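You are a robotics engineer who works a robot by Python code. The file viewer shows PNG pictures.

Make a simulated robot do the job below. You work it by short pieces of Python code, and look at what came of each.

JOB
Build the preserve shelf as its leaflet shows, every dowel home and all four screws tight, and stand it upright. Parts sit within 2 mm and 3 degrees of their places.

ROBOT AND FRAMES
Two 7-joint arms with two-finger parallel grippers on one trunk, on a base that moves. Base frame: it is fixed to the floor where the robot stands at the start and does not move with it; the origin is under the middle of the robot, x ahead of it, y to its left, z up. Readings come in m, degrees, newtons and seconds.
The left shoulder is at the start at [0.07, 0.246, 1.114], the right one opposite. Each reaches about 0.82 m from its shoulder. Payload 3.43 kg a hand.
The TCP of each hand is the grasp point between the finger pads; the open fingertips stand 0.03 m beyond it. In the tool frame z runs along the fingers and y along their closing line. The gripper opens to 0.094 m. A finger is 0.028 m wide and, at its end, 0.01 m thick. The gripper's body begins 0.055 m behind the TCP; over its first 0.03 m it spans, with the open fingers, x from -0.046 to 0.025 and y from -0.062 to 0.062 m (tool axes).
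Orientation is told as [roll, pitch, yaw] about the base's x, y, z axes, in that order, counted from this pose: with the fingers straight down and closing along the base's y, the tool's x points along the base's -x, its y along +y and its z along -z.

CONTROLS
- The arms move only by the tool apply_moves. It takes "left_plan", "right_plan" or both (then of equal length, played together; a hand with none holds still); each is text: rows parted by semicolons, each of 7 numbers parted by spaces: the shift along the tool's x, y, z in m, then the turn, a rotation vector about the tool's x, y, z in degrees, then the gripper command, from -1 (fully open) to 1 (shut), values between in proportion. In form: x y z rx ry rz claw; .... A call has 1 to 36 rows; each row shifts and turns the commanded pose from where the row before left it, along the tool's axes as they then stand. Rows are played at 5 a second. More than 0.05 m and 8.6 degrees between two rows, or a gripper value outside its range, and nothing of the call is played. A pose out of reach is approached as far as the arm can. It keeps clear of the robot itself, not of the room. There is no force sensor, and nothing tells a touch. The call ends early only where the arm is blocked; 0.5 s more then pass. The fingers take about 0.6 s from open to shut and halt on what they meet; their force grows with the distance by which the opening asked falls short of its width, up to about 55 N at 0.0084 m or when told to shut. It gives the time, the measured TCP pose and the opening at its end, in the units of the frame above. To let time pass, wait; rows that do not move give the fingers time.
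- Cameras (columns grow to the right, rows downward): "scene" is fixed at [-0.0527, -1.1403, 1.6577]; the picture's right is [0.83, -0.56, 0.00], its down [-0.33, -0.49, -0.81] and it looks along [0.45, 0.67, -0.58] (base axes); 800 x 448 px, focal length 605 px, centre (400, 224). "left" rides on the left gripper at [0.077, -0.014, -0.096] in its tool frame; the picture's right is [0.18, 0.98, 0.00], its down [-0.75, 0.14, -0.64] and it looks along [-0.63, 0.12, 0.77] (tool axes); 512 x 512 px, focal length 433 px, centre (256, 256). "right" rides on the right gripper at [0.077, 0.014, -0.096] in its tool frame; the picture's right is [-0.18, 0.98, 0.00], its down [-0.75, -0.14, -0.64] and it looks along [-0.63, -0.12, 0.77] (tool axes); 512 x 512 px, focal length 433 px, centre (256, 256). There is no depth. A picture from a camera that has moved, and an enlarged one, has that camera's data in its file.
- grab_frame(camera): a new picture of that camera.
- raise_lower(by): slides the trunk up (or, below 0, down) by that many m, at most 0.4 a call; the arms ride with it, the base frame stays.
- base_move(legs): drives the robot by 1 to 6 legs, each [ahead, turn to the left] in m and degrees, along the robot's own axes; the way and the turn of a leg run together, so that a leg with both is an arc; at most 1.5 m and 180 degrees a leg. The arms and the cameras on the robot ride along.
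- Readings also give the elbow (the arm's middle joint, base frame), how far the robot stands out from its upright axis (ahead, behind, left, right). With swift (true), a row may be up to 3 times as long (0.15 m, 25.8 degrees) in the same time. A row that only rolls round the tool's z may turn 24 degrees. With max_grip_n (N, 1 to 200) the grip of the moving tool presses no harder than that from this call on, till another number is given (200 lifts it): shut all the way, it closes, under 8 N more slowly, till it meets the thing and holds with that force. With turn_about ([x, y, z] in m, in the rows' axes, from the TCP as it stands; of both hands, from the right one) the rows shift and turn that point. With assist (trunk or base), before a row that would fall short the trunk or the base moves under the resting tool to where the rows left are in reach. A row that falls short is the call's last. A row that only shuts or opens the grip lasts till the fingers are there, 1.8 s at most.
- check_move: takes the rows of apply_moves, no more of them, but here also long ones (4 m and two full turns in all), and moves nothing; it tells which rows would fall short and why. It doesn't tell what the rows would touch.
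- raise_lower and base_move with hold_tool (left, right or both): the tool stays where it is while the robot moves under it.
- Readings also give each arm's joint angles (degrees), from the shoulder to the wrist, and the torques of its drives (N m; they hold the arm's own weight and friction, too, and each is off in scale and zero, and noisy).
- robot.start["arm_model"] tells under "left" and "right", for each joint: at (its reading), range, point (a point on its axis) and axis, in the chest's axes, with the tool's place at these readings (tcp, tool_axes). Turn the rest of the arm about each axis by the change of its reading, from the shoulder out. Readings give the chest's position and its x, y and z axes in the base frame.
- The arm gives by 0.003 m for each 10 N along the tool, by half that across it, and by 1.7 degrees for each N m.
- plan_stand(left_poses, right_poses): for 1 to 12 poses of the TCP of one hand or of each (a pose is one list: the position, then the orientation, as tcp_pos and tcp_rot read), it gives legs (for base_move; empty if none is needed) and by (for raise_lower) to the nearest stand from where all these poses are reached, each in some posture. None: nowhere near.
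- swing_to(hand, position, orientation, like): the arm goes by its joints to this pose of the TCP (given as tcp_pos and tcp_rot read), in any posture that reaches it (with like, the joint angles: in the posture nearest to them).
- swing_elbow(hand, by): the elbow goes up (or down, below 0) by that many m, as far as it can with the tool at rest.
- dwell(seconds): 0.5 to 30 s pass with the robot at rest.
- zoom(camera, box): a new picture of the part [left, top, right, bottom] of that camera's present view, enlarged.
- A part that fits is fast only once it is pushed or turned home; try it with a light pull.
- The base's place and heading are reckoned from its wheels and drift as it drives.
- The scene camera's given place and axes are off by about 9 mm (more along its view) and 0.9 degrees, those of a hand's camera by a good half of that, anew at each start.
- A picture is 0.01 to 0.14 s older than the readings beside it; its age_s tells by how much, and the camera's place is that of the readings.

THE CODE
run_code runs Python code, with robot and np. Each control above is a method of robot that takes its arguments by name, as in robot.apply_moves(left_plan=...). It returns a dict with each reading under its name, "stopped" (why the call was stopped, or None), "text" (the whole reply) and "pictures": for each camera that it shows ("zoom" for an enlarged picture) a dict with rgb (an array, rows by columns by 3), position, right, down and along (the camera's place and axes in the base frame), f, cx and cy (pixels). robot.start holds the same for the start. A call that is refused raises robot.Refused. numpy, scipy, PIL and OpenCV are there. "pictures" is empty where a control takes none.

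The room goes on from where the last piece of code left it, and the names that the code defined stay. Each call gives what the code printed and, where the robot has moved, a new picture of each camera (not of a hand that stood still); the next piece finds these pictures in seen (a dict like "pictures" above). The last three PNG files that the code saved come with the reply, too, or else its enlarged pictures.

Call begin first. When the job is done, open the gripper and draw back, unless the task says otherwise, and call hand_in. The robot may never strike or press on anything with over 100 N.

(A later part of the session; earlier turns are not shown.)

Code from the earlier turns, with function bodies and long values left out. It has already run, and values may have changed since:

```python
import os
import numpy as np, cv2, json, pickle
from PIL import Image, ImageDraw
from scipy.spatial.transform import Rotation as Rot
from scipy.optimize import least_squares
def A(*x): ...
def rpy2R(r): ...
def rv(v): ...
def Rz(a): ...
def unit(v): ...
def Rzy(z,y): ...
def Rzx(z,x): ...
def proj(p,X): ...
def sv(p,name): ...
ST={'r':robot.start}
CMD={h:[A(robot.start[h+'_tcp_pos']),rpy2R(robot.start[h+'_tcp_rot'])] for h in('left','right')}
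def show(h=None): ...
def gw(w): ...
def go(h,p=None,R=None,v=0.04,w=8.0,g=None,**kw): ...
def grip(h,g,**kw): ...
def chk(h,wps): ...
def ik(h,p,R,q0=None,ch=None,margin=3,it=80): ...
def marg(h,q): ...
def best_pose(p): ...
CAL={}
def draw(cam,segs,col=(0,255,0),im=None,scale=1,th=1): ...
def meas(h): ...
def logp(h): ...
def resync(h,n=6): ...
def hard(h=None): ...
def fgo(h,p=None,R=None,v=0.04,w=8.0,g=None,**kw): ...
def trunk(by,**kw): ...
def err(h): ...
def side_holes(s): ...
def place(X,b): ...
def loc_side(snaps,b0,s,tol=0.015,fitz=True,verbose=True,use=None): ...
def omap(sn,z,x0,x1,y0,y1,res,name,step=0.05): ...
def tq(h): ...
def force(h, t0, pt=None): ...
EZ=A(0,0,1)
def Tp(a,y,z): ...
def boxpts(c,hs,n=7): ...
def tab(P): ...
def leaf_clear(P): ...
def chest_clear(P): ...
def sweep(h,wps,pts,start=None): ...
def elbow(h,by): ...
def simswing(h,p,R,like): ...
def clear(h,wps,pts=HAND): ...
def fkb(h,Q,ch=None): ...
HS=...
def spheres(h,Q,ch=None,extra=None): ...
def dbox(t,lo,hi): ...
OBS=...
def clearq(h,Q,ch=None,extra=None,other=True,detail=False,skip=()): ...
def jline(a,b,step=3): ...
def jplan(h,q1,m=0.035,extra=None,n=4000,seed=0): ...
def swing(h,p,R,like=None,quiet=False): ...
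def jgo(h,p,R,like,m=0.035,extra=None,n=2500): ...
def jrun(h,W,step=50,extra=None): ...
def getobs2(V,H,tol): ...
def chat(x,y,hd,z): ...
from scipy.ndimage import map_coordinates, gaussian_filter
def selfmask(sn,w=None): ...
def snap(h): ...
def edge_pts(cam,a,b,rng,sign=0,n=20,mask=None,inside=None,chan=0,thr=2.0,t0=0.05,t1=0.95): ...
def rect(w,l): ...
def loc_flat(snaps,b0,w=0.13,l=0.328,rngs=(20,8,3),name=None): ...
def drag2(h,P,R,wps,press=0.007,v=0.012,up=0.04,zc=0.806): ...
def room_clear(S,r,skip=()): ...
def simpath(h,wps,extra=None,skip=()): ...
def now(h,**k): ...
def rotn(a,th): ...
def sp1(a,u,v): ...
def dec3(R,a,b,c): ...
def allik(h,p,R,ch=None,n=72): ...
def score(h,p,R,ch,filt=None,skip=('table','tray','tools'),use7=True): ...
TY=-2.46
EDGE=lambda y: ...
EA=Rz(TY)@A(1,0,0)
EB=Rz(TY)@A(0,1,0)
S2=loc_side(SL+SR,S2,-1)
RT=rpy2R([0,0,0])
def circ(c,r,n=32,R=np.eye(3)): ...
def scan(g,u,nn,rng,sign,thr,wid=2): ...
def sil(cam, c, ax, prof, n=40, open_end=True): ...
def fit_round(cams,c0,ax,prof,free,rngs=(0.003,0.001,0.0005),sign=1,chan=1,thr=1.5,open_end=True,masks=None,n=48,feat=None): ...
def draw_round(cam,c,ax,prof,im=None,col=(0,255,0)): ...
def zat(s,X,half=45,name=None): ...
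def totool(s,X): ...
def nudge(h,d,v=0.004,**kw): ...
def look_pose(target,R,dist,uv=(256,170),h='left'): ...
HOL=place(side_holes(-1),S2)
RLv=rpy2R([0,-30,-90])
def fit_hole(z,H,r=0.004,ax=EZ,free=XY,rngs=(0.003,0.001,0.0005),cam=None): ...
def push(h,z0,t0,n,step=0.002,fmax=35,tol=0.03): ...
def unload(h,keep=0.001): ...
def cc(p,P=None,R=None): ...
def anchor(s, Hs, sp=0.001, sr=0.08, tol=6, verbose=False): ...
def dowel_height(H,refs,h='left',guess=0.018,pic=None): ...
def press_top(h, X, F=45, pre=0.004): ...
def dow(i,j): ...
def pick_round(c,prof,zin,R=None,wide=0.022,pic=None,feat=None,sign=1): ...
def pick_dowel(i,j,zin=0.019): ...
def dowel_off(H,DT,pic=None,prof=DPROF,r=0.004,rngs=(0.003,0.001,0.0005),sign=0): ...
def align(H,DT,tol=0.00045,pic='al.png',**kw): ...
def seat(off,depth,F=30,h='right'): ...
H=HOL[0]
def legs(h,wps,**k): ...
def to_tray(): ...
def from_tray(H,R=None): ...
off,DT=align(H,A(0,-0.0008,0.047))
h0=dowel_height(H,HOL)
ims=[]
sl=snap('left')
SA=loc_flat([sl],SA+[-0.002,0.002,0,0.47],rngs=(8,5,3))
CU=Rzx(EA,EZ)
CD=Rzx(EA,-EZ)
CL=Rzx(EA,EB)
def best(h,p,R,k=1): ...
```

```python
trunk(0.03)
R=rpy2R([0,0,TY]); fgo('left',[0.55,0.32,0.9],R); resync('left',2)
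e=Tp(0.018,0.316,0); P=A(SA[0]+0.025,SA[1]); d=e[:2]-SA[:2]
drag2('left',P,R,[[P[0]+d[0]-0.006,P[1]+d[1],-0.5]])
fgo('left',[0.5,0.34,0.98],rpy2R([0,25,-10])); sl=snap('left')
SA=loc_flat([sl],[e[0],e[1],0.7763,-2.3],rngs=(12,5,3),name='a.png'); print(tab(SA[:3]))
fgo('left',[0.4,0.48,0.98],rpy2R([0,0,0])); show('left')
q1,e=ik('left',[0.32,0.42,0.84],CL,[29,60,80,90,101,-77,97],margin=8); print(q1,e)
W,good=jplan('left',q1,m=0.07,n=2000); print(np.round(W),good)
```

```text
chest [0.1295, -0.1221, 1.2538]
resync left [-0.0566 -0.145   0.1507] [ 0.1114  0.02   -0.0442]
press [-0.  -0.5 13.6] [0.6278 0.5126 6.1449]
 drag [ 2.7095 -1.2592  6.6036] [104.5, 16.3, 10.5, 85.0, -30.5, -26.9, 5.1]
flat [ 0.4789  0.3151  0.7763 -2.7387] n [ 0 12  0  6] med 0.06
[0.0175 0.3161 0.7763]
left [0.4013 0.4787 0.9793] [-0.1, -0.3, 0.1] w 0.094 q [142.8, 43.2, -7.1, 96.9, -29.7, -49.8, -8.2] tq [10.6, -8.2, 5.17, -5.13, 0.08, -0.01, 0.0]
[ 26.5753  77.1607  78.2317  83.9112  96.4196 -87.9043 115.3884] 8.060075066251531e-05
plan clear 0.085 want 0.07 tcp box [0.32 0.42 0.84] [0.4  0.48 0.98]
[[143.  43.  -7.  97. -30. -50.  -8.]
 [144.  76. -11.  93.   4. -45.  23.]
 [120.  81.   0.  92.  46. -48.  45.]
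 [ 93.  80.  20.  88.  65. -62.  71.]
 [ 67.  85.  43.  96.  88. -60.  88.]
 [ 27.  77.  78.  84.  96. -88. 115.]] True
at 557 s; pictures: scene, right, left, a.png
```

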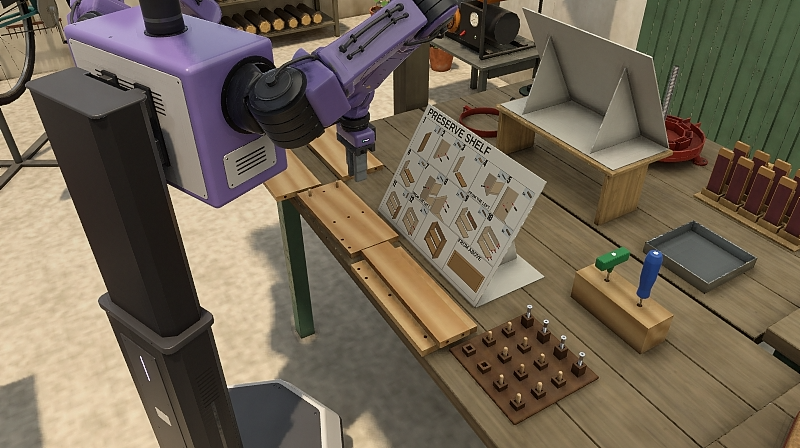

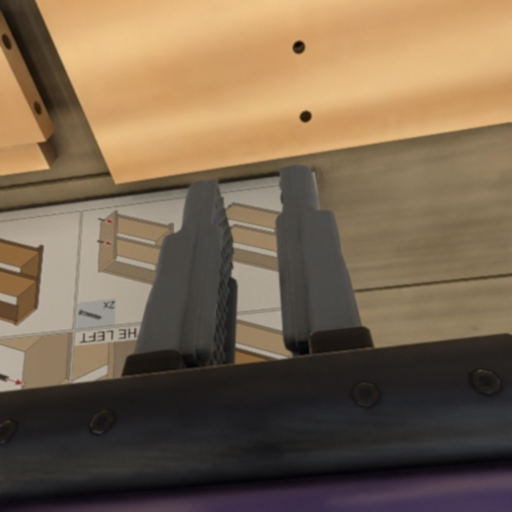

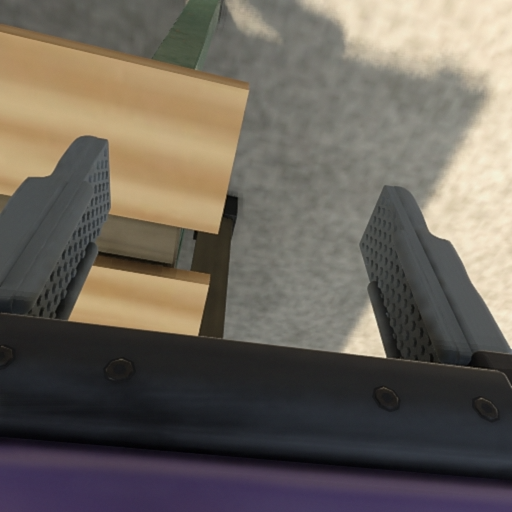

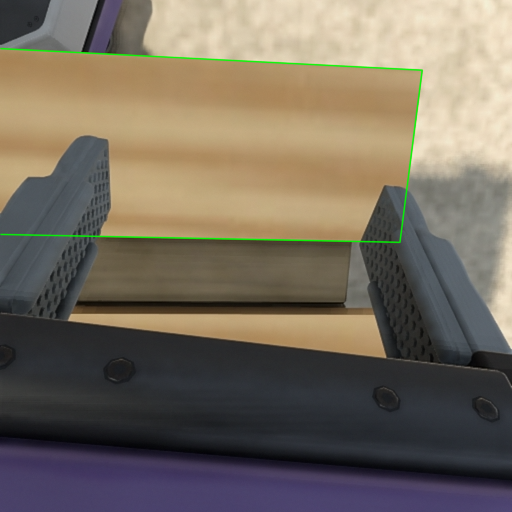

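```python
OBS['over']=([-0.05,0.15,0.75],[0.1,0.49,0.78])
fgo('left',[0.33,0.52,0.98],rpy2R([0,0,0]))
jgo('left',A(0.28,0.5,0.85),CL,[29,75,80,88,101,-85,110],m=0.08,n=1500)
pg=A(SA[0],SA[1],0.7685)-EA*0.065
legs('left',[(pg-EA*0.08+[0,0.08,0.02],CL),(pg-EA*0.06,CL)],g=gw(0.05)); resync('left',3); show('left')
```

```text
goal [ 25.  77.  78.  69.  97. -97. 133.] 0.0001 {'leaflet': 0.448, 'table': 0.163, 'tray': 0.892, 'tools': 1.031, 'post': 0.634, 'riser': 0.789, 'bench': 1.214, 'over': 0.106, 'chest': 0.229, 'col': 0.274, 'other': 0.423}
plan clear 0.089 want 0.08 tcp box [0.28 0.49 0.85] [0.33 0.52 0.98]
left q [28.0, 76.5, 74.4, 67.7, 98.7, -98.1, 133.9]
resync left [ 0.0624  0.4707 -0.4277] [ 0.0707 -0.2545 -0.013 ]
left [0.3536 0.3216 0.7671] [90.2, 0.2, -92.4] w 0.0495 q [25.0, 59.4, 74.3, 77.7, 105.1, -90.3, 103.8] tq [4.77, 8.85, 3.68, 0.83, -0.15, -0.88, -0.05]
at 570 s; pictures: scene, left
```

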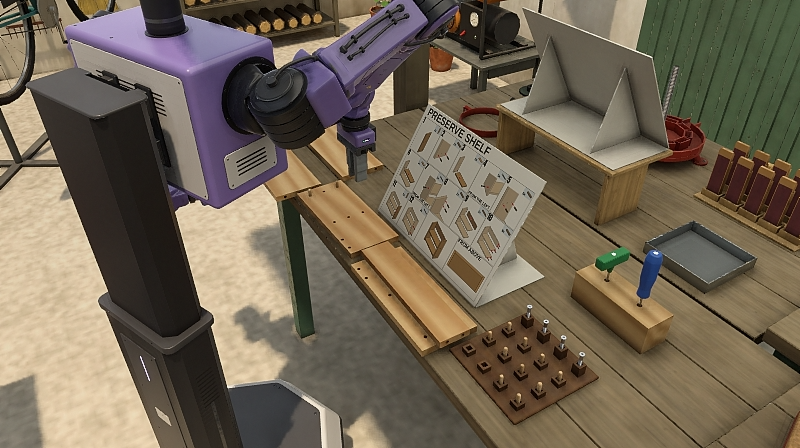

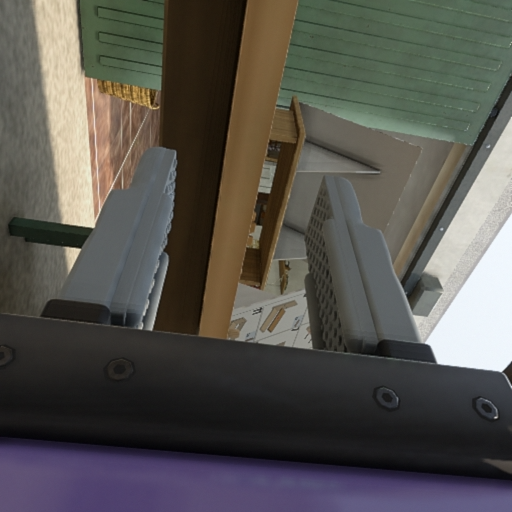

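```python
G=pg+EA*0.013
fgo('left',pg-EA*0.02,CL); fgo('left',G,CL,v=0.008); grip('left',1,max_grip_n=200); go('left'); print(ST['r']['left_width'],err('left'))
go('left',G+[0,0,0.03],CL,v=0.006); del OBS['over']
fgo('left',Tp(0.015,0.33,0.86),CL,v=0.02)
p,R=meas('left'); E0=p+R@A(-0.164,0,0.052); print(E0)
RRv=rpy2R([0,-30,90]); PR=look_pose(E0,RRv,0.28,(256,190),'right'); print(PR,simpath('right',[(PR,RRv)]))
fgo('right',PR,RRv,g=-1); sr=snap('right'); z=zat(sr,E0,120)
cam=cc(z); sv(draw(cam,[circ(E0+R@A(0,0,d),0.004,R=Rzy(R[:,0],R[:,1])) for d in(-0.04,0,0.04)],scale=2),'a.png')
```

```text
0.0201 (array([-0.4281, -0.0139,  0.4081]), array([-0.1295,  0.2963,  0.0725]))
[0.523  0.1623 0.8603]
[0.513  0.0443 0.9494] {'leaflet': 0.098, 'table': 0.118, 'tray': 0.403, 'tools': 0.417, 'post': 0.49, 'riser': 0.393, 'bench': 0.64, 'chest': 0.137, 'col': 0.188, 'other': 0.217}
at 580 s; pictures: scene, right, left, a.png
```

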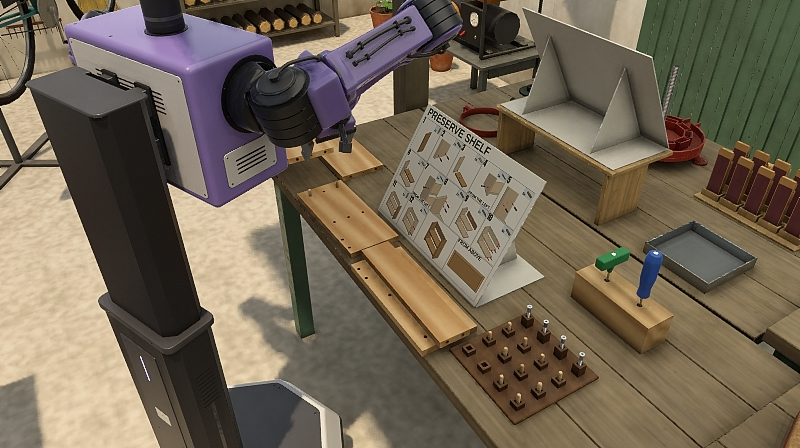

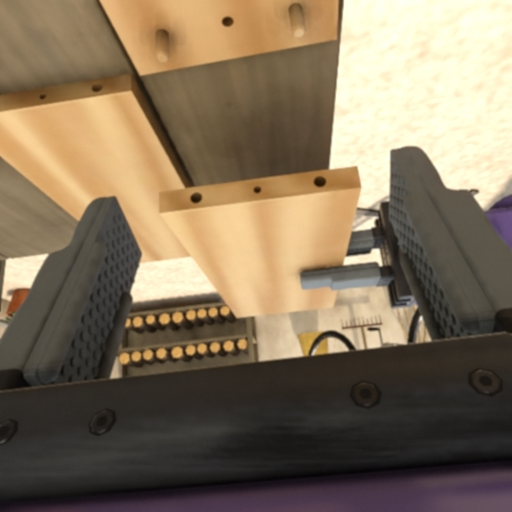

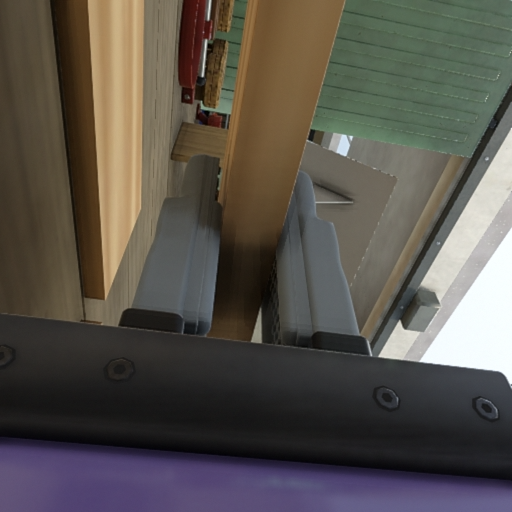

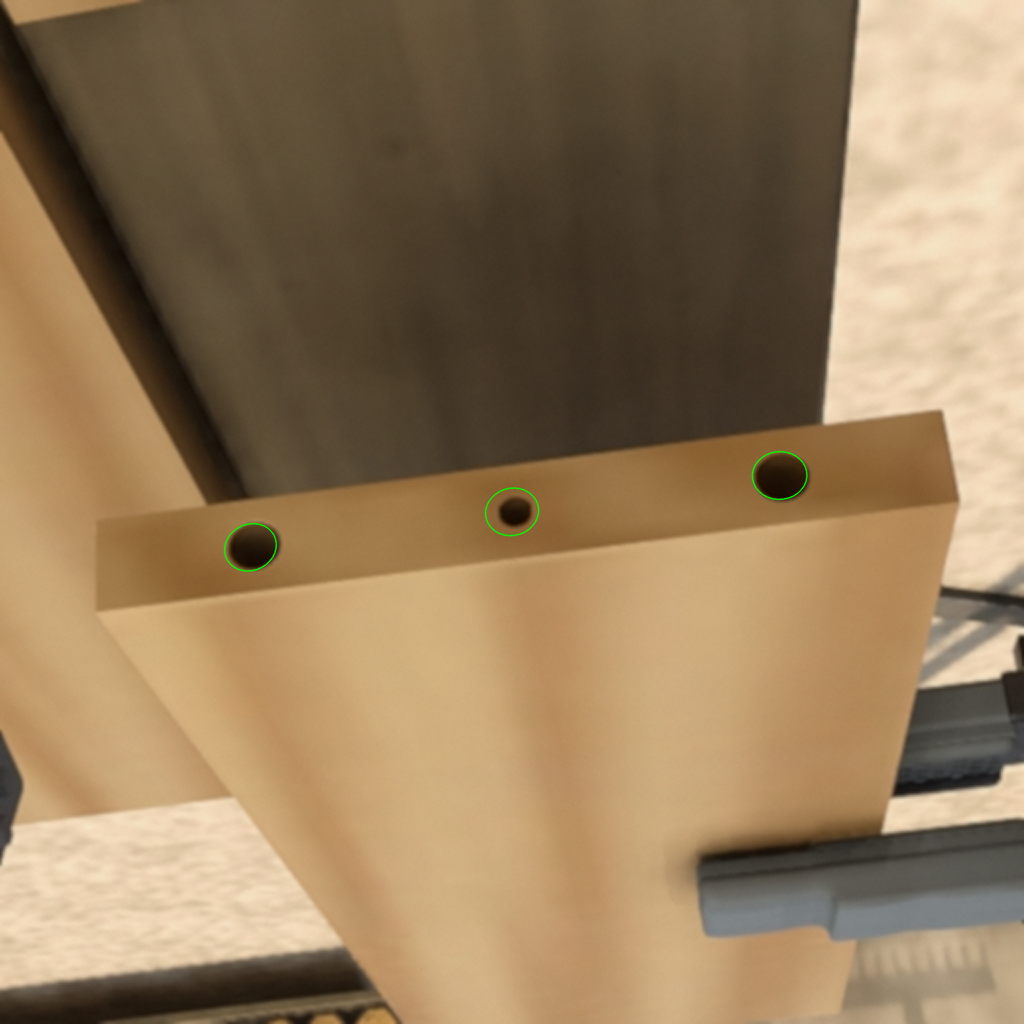

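```python
fgo('right',[0.55,-0.1,0.93],rpy2R([0,-15,80]))
fgo('left',Tp(0.018,0.3,0.955),CL,v=0.025); fgo('left',None,CU,w=5); resync('left',3); show('left')
P=Tp(0.018,0.3,0.7605+0.164); fgo('left',P+[0,0,0.008],CU,v=0.006); t0=tq('left')
for dz in (0.003,0.0,-0.002):
    go('left',P+[0,0,dz],CU,v=0.002); print(dz,err('left'),force('left',t0))
```

```text
resync left [ 1.1064 -0.842  -0.588 ] [-0.0764  0.4508 -0.0843]
left [0.4801 0.2992 0.9536] [29.4, 89.6, -153.3] w 0.0201 q [53.9, 77.7, 73.0, 115.1, 109.8, -57.2, -14.2] tq [7.54, 6.28, 9.42, 2.91, -0.56, -1.66, -0.04]
0.003 (array([-0.4918,  0.815 ,  0.006 ]), array([-0.0599, -0.1392,  0.3327])) (array([ 1.7, -0.6, -5. ]), array([-0.08, -1.03,  0.12]))
0.0 (array([0.2713, 0.0515, 1.7231]), array([-0.0274, -0.2306,  0.3624])) (array([-0.6, -0.3,  0.8]), array([-0.04,  0.23, -0.06]))
-0.002 (array([-0.0007, -0.375 ,  1.3327]), array([-0.065 , -0.2172,  0.262 ])) (array([-1.1, -0.2,  2.6]), array([-0.02,  0.24,  0.1 ]))
at 591 s; pictures: scene, right, left
```

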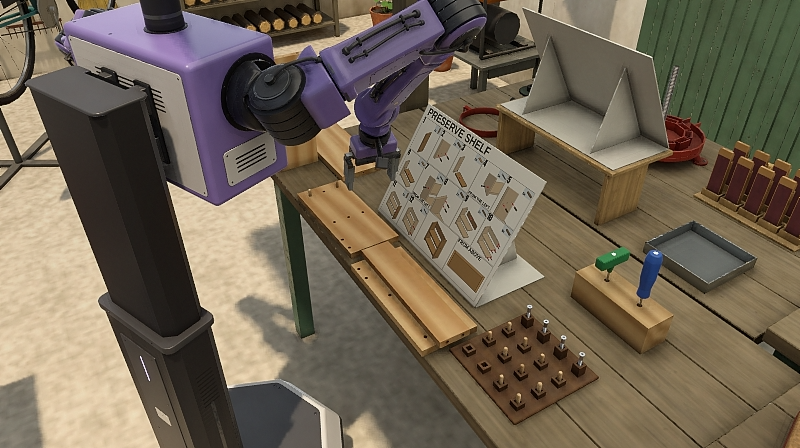

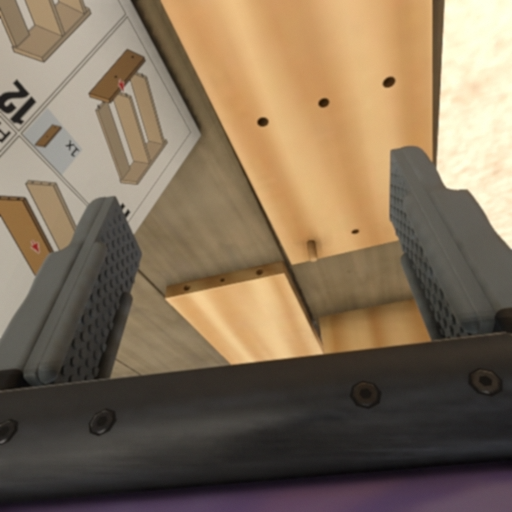

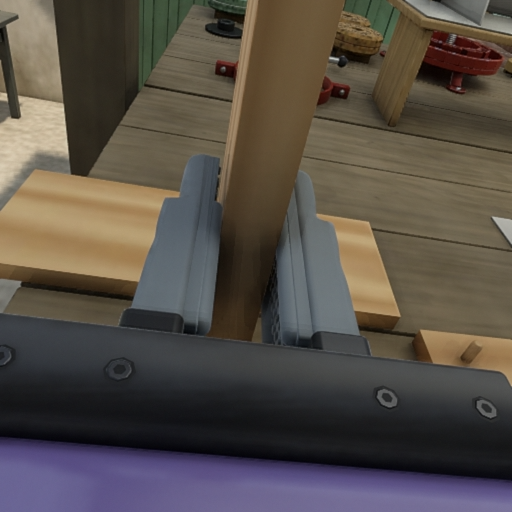

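```python
go('left',P+[0,0,0.0005],CU,v=0.002); grip('left',gw(0.027)); go('left',P+[0,0,0.001]+EA*0.034,CU,v=0.006)
grip('left',1,max_grip_n=200); go('left'); print(ST['r']['left_width'],err('left'))
pl,Rl=meas('left')
nudge('left',[0,0,0.05],v=0.008)
YS=S2[3]; CUs=Rzx(Rz(YS)@A(1,0,0),EZ)
tgt=HOL[1]+[0,0,0.164+0.03]-CUs[:,2]*0.018
print(simpath('left',[(tgt,CUs)])); fgo('left',tgt,CUs,v=0.02); show('left'); print(err('left'))
R1=rpy2R([0,-25,90]); P1=look_pose(HOL[1]+[0,0,0.02],R1,0.27,(256,170),'right'); print(P1,simpath('right',[(P1,R1)]))
fgo('right',P1,R1); s1=anchor(snap('right'),HOL,verbose=True)
```

```text
0.0201 (array([0.3191, 1.6928, 0.7371]), array([-0.0954, -0.1899,  0.2999]))
{'leaflet': 0.164, 'table': 0.142, 'tray': 0.56, 'tools': 0.624, 'post': 0.4, 'riser': 0.491, 'bench': 0.98, 'chest': 0.106, 'col': 0.251, 'other': 0.102}
left [0.5077 0.1065 0.9691] [128.8, 89.7, -52.0] w 0.0201 q [46.2, 51.3, 76.5, 122.5, 139.6, -77.3, -45.1] tq [8.25, 1.75, 8.34, 5.26, -1.33, -1.12, -0.08]
(array([ 1.0612,  0.3947, -1.0923]), array([-0.2172, -0.1957,  0.0298]))
[0.5165 0.0114 0.9   ] {'leaflet': 0.063, 'table': 0.088, 'tray': 0.327, 'tools': 0.38, 'post': 0.51, 'riser': 0.385, 'bench': 0.619, 'chest': 0.145, 'col': 0.201, 'other': 0.002}
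anchor 1 [ 0.11 -0.74 -0.91 -0.02 -0.   -0.  ]
at 602 s; pictures: scene, right, left
```

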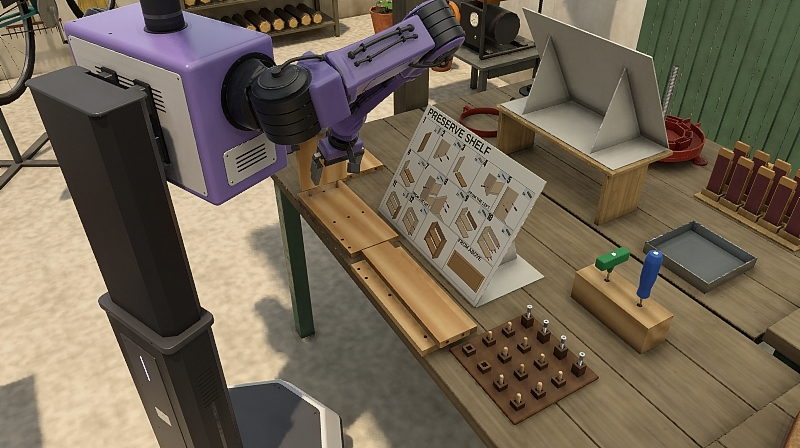

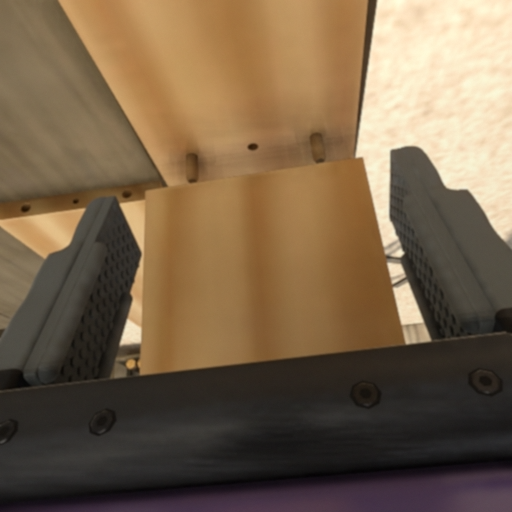

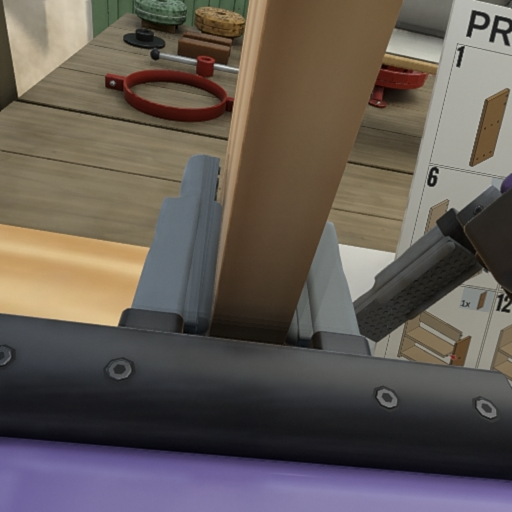

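```python
libH=r'''
def box_edges(hs):
    E=[]
    for k in range(3):
        i,j=[m for m in range(3) if m!=k]
        for si in(1,-1):
            for sj in(1,-1):
                a=np.zeros(3); a[i]=si*hs[i]; a[j]=sj*hs[j]; b=a.copy(); a[k]=-hs[k]; b[k]=hs[k]; E.append((a,b))
    return E
def hits(o,X,c,R,hs):
    o_=R.T@(o-c); d=(X-o)@R; d=np.where(np.abs(d)<1e-9,1e-9,d)
    t1=(-hs-o_)/d; t2=(hs-o_)/d; tn=np.minimum(t1,t2).max(1); tf=np.maximum(t1,t2).min(1)
    return (tn<tf)&(tf>0)&(tn<1)
def cscan(G,U,N,rng,thr):
    s=np.arange(-rng-1,rng+1.01,0.25); D=np.c_[-N[:,1],N[:,0]]; H,W=G.shape[:2]
    P=U[:,None,None]+s[None,:,None,None]*N[:,None,None]+np.arange(-2,3)[None,None,:,None]*D[:,None,None]
    ok_=(P.min((1,2,3))>2)&(P[...,0].max((1,2))<W-2)&(P[...,1].max((1,2))<H-2)
    pr=np.stack([map_coordinates(G[...,c],[P[...,1]-.5,P[...,0]-.5],order=1,mode='nearest').mean(2) for c in range(3)],-1)
    gr=np.linalg.norm(pr[:,8:]-pr[:,:-8],axis=-1)/2; ss=s[4:-4]; out=np.full(len(U),np.nan)
    for i in np.where(ok_)[0]:
        g=gr[i]; k=(g*(1-0.35*np.abs(ss)/rng)).argmax()
        if g[k]<thr or k<2 or k>len(g)-3: continue
        lo=k
        while lo>0 and g[lo-1]>0.6*g[k]: lo-=1
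        hi=k
        while hi<len(g)-1 and g[hi+1]>0.6*g[k]: hi+=1
        w=g[lo:hi+1]-0.6*g[k]; out[i]=w@ss[lo:hi+1]/w.sum()
    return out
class Obj:
    # rigid thing: pose p,R; boxes [(centre, half sizes)], holes [(centre, axis, r)], pins [(top, axis, length)]
    def __init__(s,p,R,boxes=(),holes=(),pins=(),sp=0,sr=0,use=True):
        s.p,s.R,s.boxes,s.holes,s.pins,s.sp,s.sr,s.use=A(p),R.copy(),list(boxes),list(holes),list(pins),sp,sr,use
def hand_boxes(h):
    p,R=meas(h); w=ST['r'][h+'_width']
    return Obj(p,R,[(A(0,s*(w/2+0.009),-0.013),A(0.02,0.013,0.045)) for s in(1,-1)]+[(A(-0.01,0,-0.14),A(0.042,0.066,0.088)),(A(0.085,0,-0.115),A(.035,.04,.035))],use=False)
def features(o,cam,step):
    X=[];T=[];K=[]
    for c,hs in o.boxes:
        for a,b in box_edges(hs):
            L=np.linalg.norm(b-a); n=max(2,int(L/step))
            for t in np.linspace(0.0025/L,1-0.0025/L,n): X.append(c+a+(b-a)*t); T.append((b-a)/L); K.append(0)
    oc=o.R.T@(cam['position']-o.p)
    for c,ax,r in o.holes:
        if unit(oc-c)@ax<0.15: continue
        Rr=Rzy(ax,np.cross(ax,[.3,.5,.81]))
        for t in np.linspace(0,2*np.pi,12,endpoint=False): X.append(c+Rr@A(np.cos(t),np.sin(t),0)*r); T.append(Rr@A(-np.sin(t),np.cos(t),0)); K.append(1)
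    for c,ax,L in o.pins:
        u=unit(np.cross(ax,oc-c))
        for s_ in(1,-1):
            for d in np.linspace(0.003,L-0.002,6): X.append(c-ax*d+u*s_*0.0039); T.append(A(ax)); K.append(2)
    return np.array(X).reshape(-1,3),np.array(T).reshape(-1,3),np.array(K)
def mfit(views,objs,rngs=(0.003,0.0015,0.0008),thr=2.5,step=0.006,vsp=0.0007,vsr=0.07,pic=None,verbose=True,near=None):
    # views: list of lists (a snap and its zooms); gives the poses of the things with sp>0
    BP=[best_pose(v[0]) for v in views]; fr=[k for k,o in enumerate(objs) if np.any(A([o.sp])>0)]
    x=np.zeros(6*len(views)+6*len(fr)); G=[[gaussian_filter(s['rgb'].astype(float),(0.8,0.8,0)) for s in v] for v in views]
    MK=[[cv2.dilate(selfmask(s),np.ones((9,9),np.uint8)) for s in v] for v in views]
    def vp(x,i): return BP[i][0]+x[6*i:6*i+3]*1e-3,rv(x[6*i+3:6*i+6])@BP[i][1]
    def op(x,k):
        o=objs[k]
        if k not in fr: return o.p,o.R
        d=x[6*(len(views)+fr.index(k)):][:6]; return o.p+d[:3]*1e-3,rv(d[3:])@o.R
    sig=np.concatenate([[vsp*1e3]*3+[vsr]*3]*len(views)+[np.r_[np.ones(3)*objs[k].sp*1e3,np.ones(3)*objs[k].sr] for k in fr])
    for rng in rngs:
        OB=[]
        for i,v in enumerate(views):
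            for j,s in enumerate(v):
                cam=cc(s,*vp(x,i))
                for k,o in enumerate(objs):
                    if not o.use: continue
                    p,R=op(x,k); X,T,K=features(Obj(p,R,o.boxes,o.holes,o.pins),cam,step*(0.5 if s['f']>900 else 1)); W=X@R.T+p
                    dep=(W-cam['position'])@cam['along']; U=proj(cam,W); m=(dep>0.03)&(U.min(1)>5)&(U.max(1)<507)
                    if near is not None: m&=np.linalg.norm(W-near[0],axis=1)<near[1]
                    m[m]&=MK[i][j][U[m,1].astype(int),U[m,0].astype(int)]==0
                    for k2,o2 in enumerate(objs):
                        p2,R2=op(x,k2); grow=-0.0004 if k2==k else 0.0
                        for c,hs in o2.boxes: m&=~hits(cam['position'],W+unit(cam['position']-W.mean(0))*(0 if k2==k else 0.001),p2+R2@c,R2,hs+grow)
                        for c,ax,L in o2.pins:
                            hh=hits(cam['position'],W,p2+R2@(c-ax*L/2),R2@Rzy(ax,np.cross(ax,[.3,.5,.81])),A(.0045,.0045,L/2+.001)); m&=~(hh&~((K==2)&(k2==k)))
                    if m.sum()==0: continue
                    X,T,W,U,dep=X[m],T[m],W[m],U[m],dep[m]; D=proj(cam,W+T@R.T*1e-4)-U; D/=np.linalg.norm(D,axis=1,keepdims=True); N=np.c_[-D[:,1],D[:,0]]
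                    px=cam['f']/dep; e=cscan(G[i][j],U,N,max(2.0,rng*np.median(px)),thr*(0.6 if s['f']>900 else 1)); g=~np.isnan(e)
                    if g.any(): OB.append((i,j,k,X[g],U[g]+N[g]*e[g,None],N[g],np.hypot(0.25,0.1e-3*px[g])))
        def res(x):
            VP=[vp(x,i) for i in range(len(views))]; OP=[op(x,k) for k in range(len(objs))]
            return [((proj(cc(views[i][j],*VP[i]),X@OP[k][1].T+OP[k][0])-U)*N).sum(1)/sg for i,j,k,X,U,N,sg in OB]
        cs=3.0 if rng>0.002 else 1.2
        def f(x):
            r=np.concatenate(res(x)); return np.r_[np.sign(r)*cs*np.sqrt(np.log1p((r/cs)**2))*0.5,x/sig]
        r=least_squares(f,x,x_scale=np.minimum(sig,1)); x=r.x
    sd=np.sqrt(np.diag(np.linalg.inv(r.jac.T@r.jac))); rr=res(x)
    if verbose:
        print(' fit:',[(i,j,k,len(e),int(100*np.mean(np.abs(e)<1.5))) for (i,j,k,*_),e in zip(OB,rr)])
        for n,k in enumerate(fr): a=6*(len(views)+n); print('  obj',k,'d',x[a:a+6].round(2),'sd',sd[a:a+6].round(2))
    for i,v in enumerate(views):
        for s in v: s['fix']=vp(x,i)
    if pic:
        ims={}
        for i,v in enumerate(views):
            for j,s in enumerate(v): ims[i,j]=np.ascontiguousarray(s['rgb'].copy())
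        for (i,j,k,X,U,N,sg),e in zip(OB,rr):
            p,R=op(x,k); uv=proj(cc(views[i][j]),X@R.T+p)
            for u,ee in zip(uv,e): cv2.circle(ims[i,j],tuple(((u-.5)*16).round().astype(int)),14,(0,255,0) if abs(ee)<1.5 else (255,0,0),-1,cv2.LINE_AA,4)
        L=list(ims.values()); L=L[-3:]
        sv(np.concatenate(L,1),pic)
    return [op(x,k) for k in range(len(objs))]
def side_obj(b,s,pins=(),**k):
    Hh=side_holes(s)
    return Obj(b[:3],Rz(b[3]),[(A(0,0,-0.008),A(.065,.15,.008))],[(Hh[i],EZ,0.0035 if i in(1,4) else 0.004) for i in range(8) if i not in pins],[(Hh[i]+[0,0,0.0187],EZ,0.0187) for i in pins],**k)
def shelf_obj(p,R,**k): return Obj(p,R,[(A(0,0,0.164),A(.065,.008,.164))],**k)   # origin: middle of the lower end
def spheres(h,Q,ch=None,extra=None):
    p,T,pts=fkb(h,Q,ch); hs=HS.copy(); hs[:4,1]=np.sign(hs[:4,1])*(ST['r'][h+'_width']/2+0.003); hs=hs if extra is None else np.r_[hs,extra]
    S=[p[:,None]+np.einsum('nij,kj->nki',T,hs[:,:3])]; r=list(hs[:,3])
    for t in (0.0,0.25,0.5,0.75): S.append((pts[:,3]*(1-t)+pts[:,5]*t)[:,None]); r.append(0.068 if t==0 else 0.052)
    for t in (0.45,0.72): S.append((pts[:,1]*(1-t)+pts[:,3]*t)[:,None]); r.append(0.052)
    return np.concatenate(S,1),np.array(r)
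def sgo(h,p,R,m=0.008,skip=(),**k):
    c=simpath(h,[(p,R)],skip=skip); c0=now(h,skip=skip); bad={a:b for a,b in c.items() if b<min(m,c0[a]-0.003)}
    if bad: raise RuntimeError('too close %s'%bad)
    return fgo(h,p,R,**k)
def wbox(name,c,hs):
    t=tab(c); OBS[name]=(t-A(hs),t+A(hs))
'''
open('libH.py','w').write(libH); exec(libH)
wbox('shelf',HOL[1]+[0,0,0.18],[0.068,0.011,0.185])
v1=[snap('right')]; v1.append(zat(v1[0],HOL[1]+[0,0,0.018],115))
R2=rpy2R([0,-20,40]); P2=look_pose(HOL[0]+[0,0,0.02],R2,0.27,(256,170),'right'); print(P2)
sgo('right',P2,R2); v2=[snap('right')]; v2.append(zat(v2[0],HOL[1]+[-0.02,0,0.018],100))
def shelf_from_hand(dz=0.018):
    p,R=meas('left'); Rs=np.c_[R[:,2],-R[:,1],R[:,0]]; return p+R@A(-0.164,0,dz),Rs
ps,Rs=shelf_from_hand()
O=mfit([v1,v2],[side_obj(S2,-1,(0,2)),shelf_obj(ps,Rs,sp=0.002,sr=0.5),hand_boxes('left')],pic='a.png')
print((O[1][0]-HOL[1])*1000,Rot.from_matrix(O[1][1]@Rz(-S2[3])).as_rotvec(degrees=True))
```

```text
[0.4136 0.0574 0.9078]
Traceback (most recent call last):
  File "code102", line 128, in <module>
    sgo('right',P2,R2); v2=[snap('right')]; v2.append(zat(v2[0],HOL[1]+[-0.02,0,0.018],100))
    ~~~^^^^^^^^^^^^^^^
RuntimeError: too close {'other': -0.057}
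at 602 s; pictures: 950_zoom.png
```

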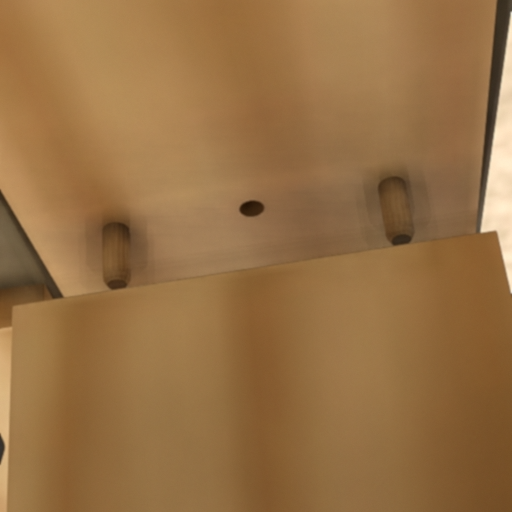

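```python
libI=r'''
def find_view(h,T,az,el,dist=(0.24,0.36),m=0.025,n=1500,seed=0,spread=14,extra=None,uvv=(110,230),k=6):
    # az, el: direction from the target to the camera
    rs=np.random.RandomState(seed); c,M=CAL[h]; q0=A(ST['r'][h+'_joint angles']); p0,R0_=CMD[h]; C=[]
    for i in range(n):
        a,e=az+rs.randn()*spread,el+rs.randn()*spread*0.6; d=rs.uniform(*dist); uv=(256+rs.uniform(-40,40),rs.uniform(*uvv))
        w=-A(np.cos(np.radians(e))*np.cos(np.radians(a)),np.cos(np.radians(e))*np.sin(np.radians(a)),np.sin(np.radians(e)))
        dt=unit(M@A((uv[0]-256)/433,(uv[1]-256)/433,1)); R=rv(w*rs.uniform(-180,180))@Rot.align_vectors([w],[dt])[0].as_matrix()
        ang=np.degrees(np.linalg.norm(Rot.from_matrix(R@R0_.T).as_rotvec()))
        C.append((abs(a-az)*0.5+abs(e-el)+ang*0.15+(d-dist[0])*60,A(T)-w*d-R@c,R,(round(a),round(e),round(d,2))))
    C.sort(key=lambda x:x[0]); out=[]
    for cost,P,R,info in C[:400]:
        Q=allik(h,P,R,n=36)
        if not len(Q): continue
        Q=Q[(marg(h,Q).min(1)>8)&(np.abs(Q-q0)[:,:6].max(1)<75)&(np.abs(Q-q0)[:,6]<170)]
        if not len(Q): continue
        j=np.linalg.norm(Q-q0,axis=1).argmin()
        if clearq(h,Q[j],extra=extra)[0]<m: continue
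        out.append((P,R,info))
        if len(out)>=k: break
    return out
def goview(h,T,az,el,m=0.02,**k):
    for P,R,info in find_view(h,T,az,el,m=m+0.008,**k):
        c=simpath(h,[(P,R)]); c0=now(h)
        if all(b>=min(m*0.6,c0[a]-0.003) for a,b in c.items()) and chk(h,[(P,R)]).startswith('every'):
            fgo(h,P,R); print('view',info,'tcp',P.round(3),'clear',min(now(h).values())); return
    raise RuntimeError('no view')
'''
open('libI.py','w').write(libI); exec(libI)
print(now('right'))
goview('right',HOL[0]+[0,0,0.02],-145,22); v2=[snap('right')]; v2.append(zat(v2[0],HOL[1]+[-0.02,0,0.018],100))
def shelf_from_hand(dz=0.018):
    p,R=meas('left'); Rs=np.c_[R[:,2],-R[:,1],R[:,0]]; return p+R@A(-0.164,0,dz),Rs
ps,Rs=shelf_from_hand()
O=mfit([v1,v2],[side_obj(S2,-1,(0,2)),shelf_obj(ps,Rs,sp=0.002,sr=0.5),hand_boxes('left')],pic='a.png')
print((O[1][0]-HOL[1])*1000,Rot.from_matrix(O[1][1]@Rz(-S2[3])).as_rotvec(degrees=True))
```

```text
{'leaflet': 0.079, 'table': 0.088, 'tray': 0.382, 'tools': 0.398, 'post': 0.511, 'riser': 0.385, 'bench': 0.638, 'shelf': 0.056, 'chest': 0.144, 'col': 0.2, 'other': 0.015}
view (-133, 22, 0.3) tcp [ 0.384 -0.022  0.854] clear 0.038
 fit: [(0, 0, 0, 76, 73), (0, 0, 1, 38, 84), (0, 1, 0, 81, 81), (0, 1, 1, 56, 60), (1, 0, 0, 108, 75), (1, 0, 1, 44, 79), (1, 1, 0, 159, 83), (1, 1, 1, 87, 87)]
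  obj 1 d [-0.02 -1.17 -0.91 -0.19  0.48  0.16] sd [0.09 0.14 0.09 0.21 0.07 0.07]
[ 1.6894 -1.7433 27.7275] [-0.4199  0.3219  0.0497]
at 606 s; pictures: scene, right, a.png
```

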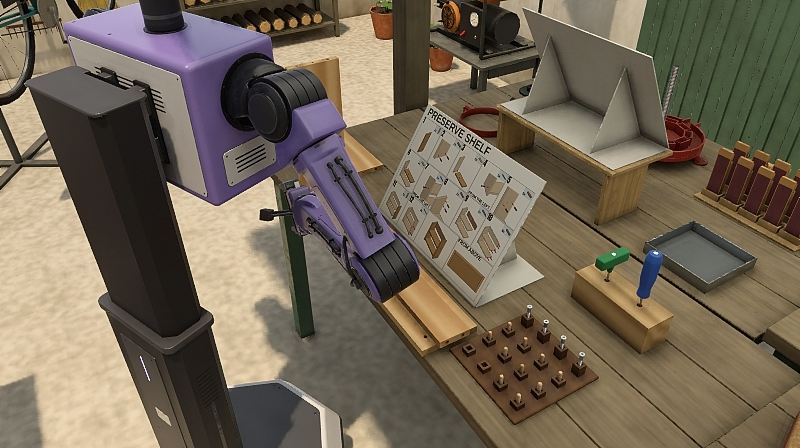

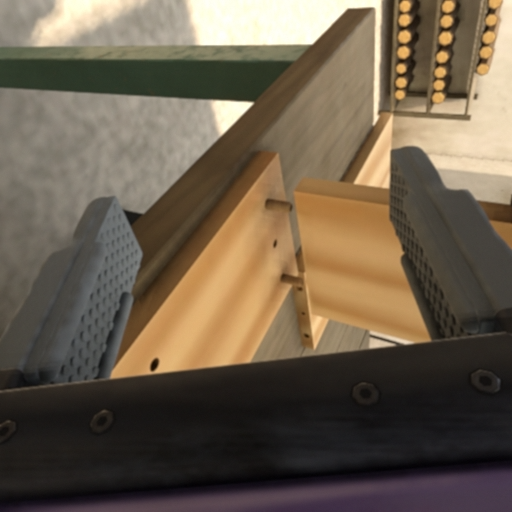

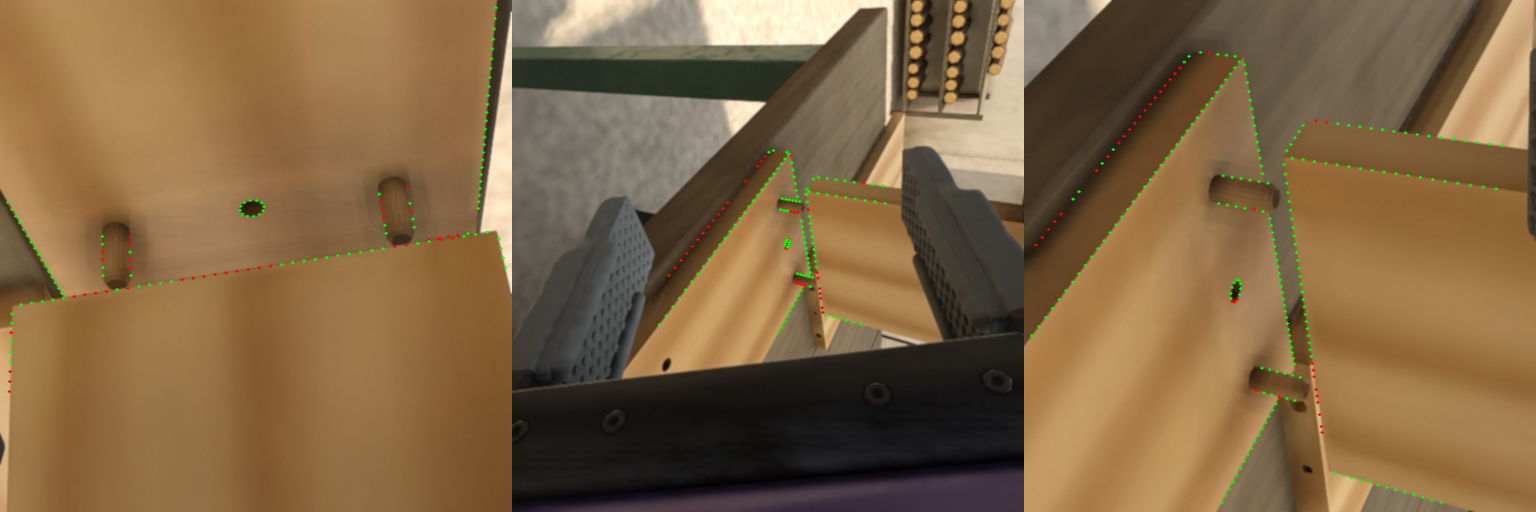

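```python
def correct(h,pobj,Robj,ptgt,Rtgt,gain=1.0,grot=1.0,v=0.002):
    Q=Rot.from_rotvec(Rot.from_matrix(Rtgt@Robj.T).as_rotvec()*grot).as_matrix(); p,R=CMD[h]
    d=(A(ptgt)-pobj)*[gain,gain,1]
    return go(h,pobj+d+Q@(p-pobj),Q@R,v=v,w=0.5)
def relpose(h,p,R):
    P,Q=meas(h); return Q.T@(p-P),Q.T@R
def abspose(h,rel):
    P,Q=meas(h); return P+Q@rel[0],Q@rel[1]
REL=relpose('left',*O[1]); print(REL[0])
def see_shelf(H,pins,pic='a.png',others=(),half=100,rngs=(0.002,0.001,0.0006)):
    v=[snap('right')]; v.append(zat(v[0],H+[-0.015,0,0.015],half)); p,R=abspose('left',REL)
    O=mfit([v],[side_obj(S2,-1,pins),shelf_obj(p,R,sp=0.0008,sr=0.15),hand_boxes('left'),*others],pic=pic,rngs=rngs,verbose=False)
    d=Rz(-S2[3])@(O[1][0]-H)*1000; a=Rot.from_matrix(O[1][1]@Rz(-S2[3])).as_rotvec(degrees=True); print(' shelf off',d.round(2),a.round(2)); return O[1],d,a
o=O[1]; correct('left',*o,HOL[1]+[0,0,0.022],Rz(S2[3]))
for k in range(5):
    o,d,a=see_shelf(HOL[1],(0,2))
    if np.hypot(*d[:2])<0.45 and np.abs(a).max()<0.35: break
    correct('left',*o,HOL[1]+[0,0,0.022],Rz(S2[3]),0.6,0.6)
```

```text
[-0.1649  0.0012  0.018 ]
 shelf off [-0.4   0.7  22.12] [ 0.32 -0.1   0.03]
 shelf off [-0.52  0.73 21.83] [ 0.37 -0.1   0.06]
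 shelf off [-0.05 -0.71 22.09] [-0.22 -0.08  0.05]
 shelf off [-0.32 -0.56 22.31] [-0.18  0.03  0.06]
 shelf off [ 0.12 -0.06 21.56] [-0.13  0.06  0.08]
at 609 s; pictures: scene, left, a.png
```

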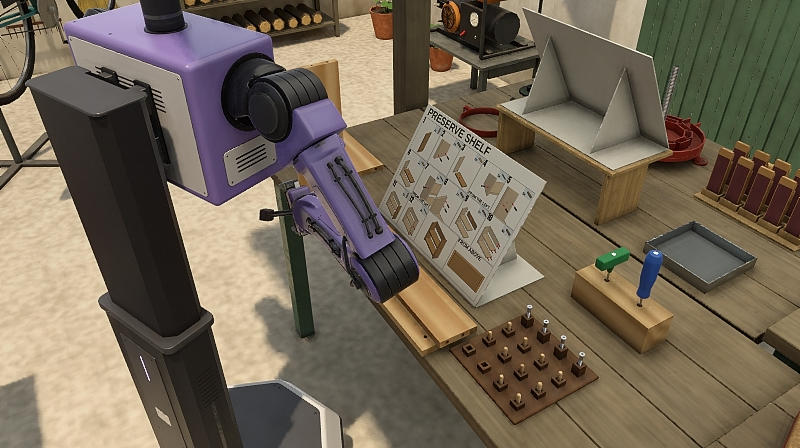

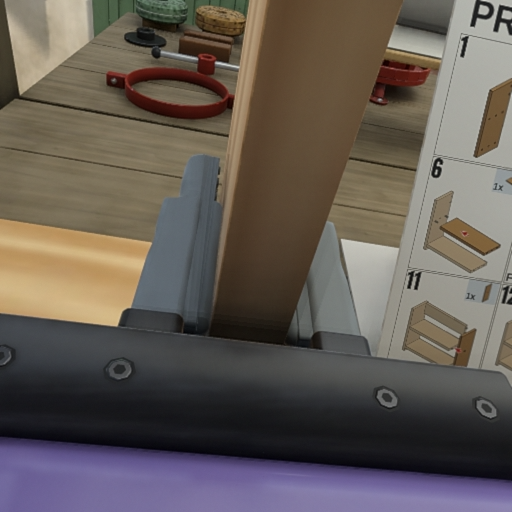

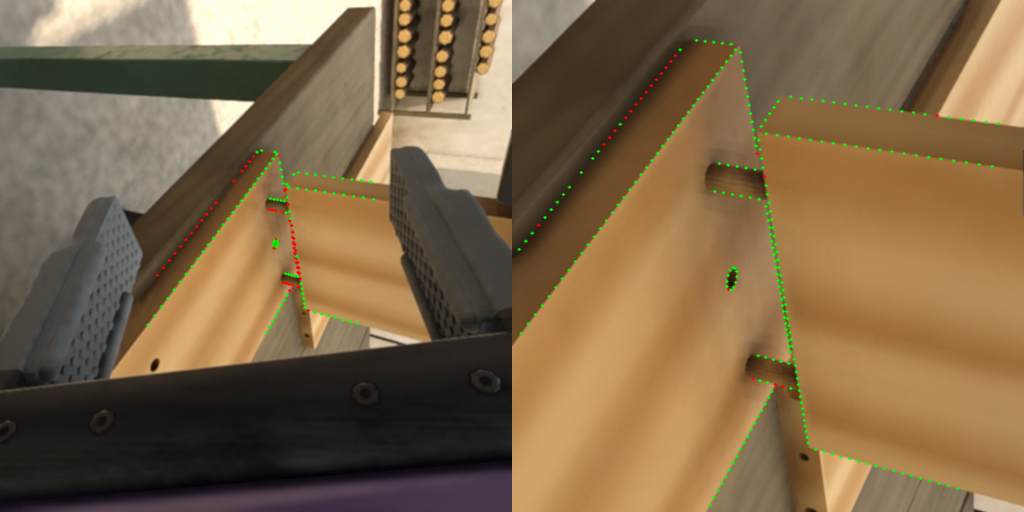

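```python
t0=tq('left'); zc0=CMD['left'][0][2]-d[2]*1e-3
def step_down(n,step,H,pins,fmax=35,**k):
    for i in range(n):
        nudge('left',[0,0,-step],v=0.001,tol=0.03); F=force('left',t0); print('cmd gap %.1f'%((CMD['left'][0][2]-zc0)*1000),err('left')[0].round(1),F[0],F[1],end='')
        o,d,a=see_shelf(H,pins,**k)
        if F[0][2]>fmax or d[2]<0.3: break
    return d
d=step_down(5,0.003,HOL[1],(0,2),fmax=20)
```

```text
cmd gap 18.6 [-0.4  0.7 -0.7] [-1.1  3.   3.7] [ 0.11  0.95 -0.63] shelf off [ 0.45  0.12 19.49] [-0.12  0.01  0.07]
cmd gap 15.6 [-0.3  0.2 -0.3] [-1.9  3.   4.9] [ 0.06  0.6  -0.51] shelf off [ 0.36  0.19 16.43] [-0.06 -0.04 -0.02]
cmd gap 12.6 [0.1 0.6 2.2] [-1.   2.3 10.2] [ 0.11  0.84 -0.35] shelf off [ 0.58  0.51 15.69] [-0.06 -0.05  0.04]
cmd gap 9.6 [0.2 0.9 4.8] [-3.   3.8 15.7] [ 0.13  0.7  -0.41] shelf off [ 0.47  0.42 14.67] [ 0.03 -0.07  0.06]
cmd gap 6.6 [-0.3  0.6  6.3] [-3.2  4.5 20.7] [ 0.13  0.83 -0.61] shelf off [ 0.59  0.56 13.54] [ 0.11 -0.13  0.09]
at 613 s; pictures: scene, left, a.png
```

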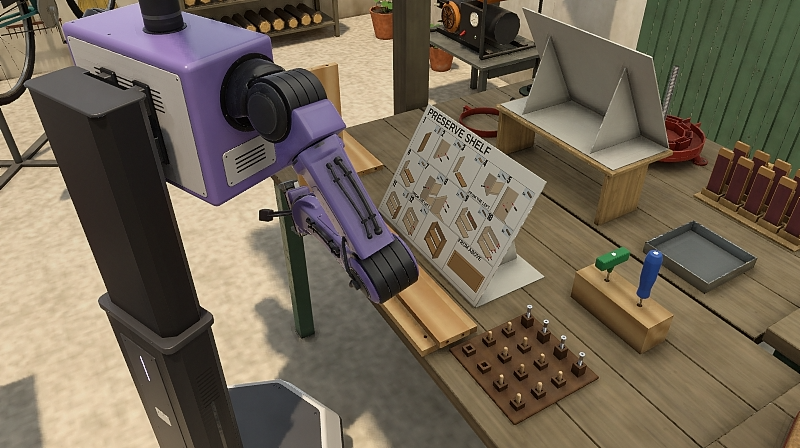

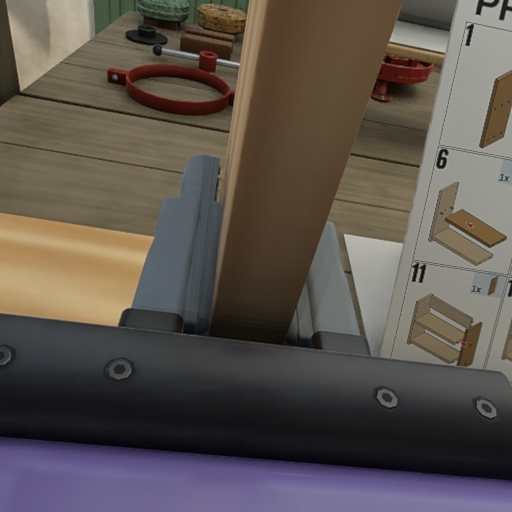

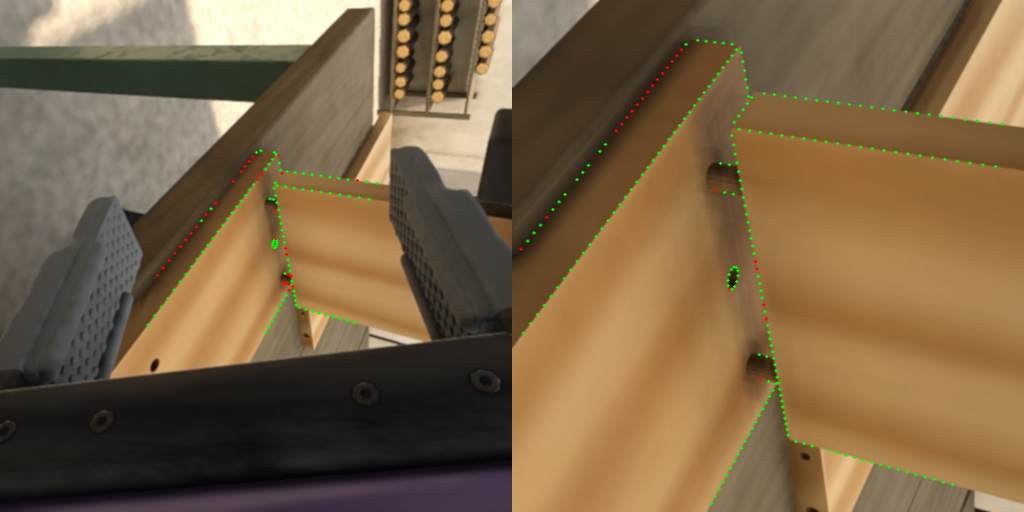

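```python
d=step_down(7,0.003,HOL[1],(0,2),fmax=45)
```

```text
cmd gap 3.6 [-0.7  0.3  8.1] [-1.7  4.3 25.3] [ 0.11  0.88 -0.45] shelf off [ 0.32  0.31 12.71] [ 0.04 -0.2   0.15]
cmd gap 0.6 [-0.8  0.   9.4] [-4.7  5.1 30.9] [ 0.16  0.96 -0.46] shelf off [ 0.15  0.17 11.59] [ 0.07 -0.13  0.16]
cmd gap -2.4 [-1.  -0.1 11.3] [-4.1  5.8 35.1] [ 0.1   0.77 -0.43] shelf off [ 0.24  0.31 10.45] [ 0.09 -0.19  0.16]
cmd gap -5.4 [-0.9  1.1 13.5] [-3.2  6.2 40.2] [ 0.1  1.  -0.4] shelf off [0.48 0.58 9.35] [ 0.09 -0.26  0.1 ]
cmd gap -8.4 [ 0.3  1.  15.2] [-3.4  7.7 46.2] [ 0.12  1.18 -0.63] shelf off [0.86 0.94 8.01] [ 0.12 -0.29  0.03]
at 617 s; pictures: scene, left, a.png
```

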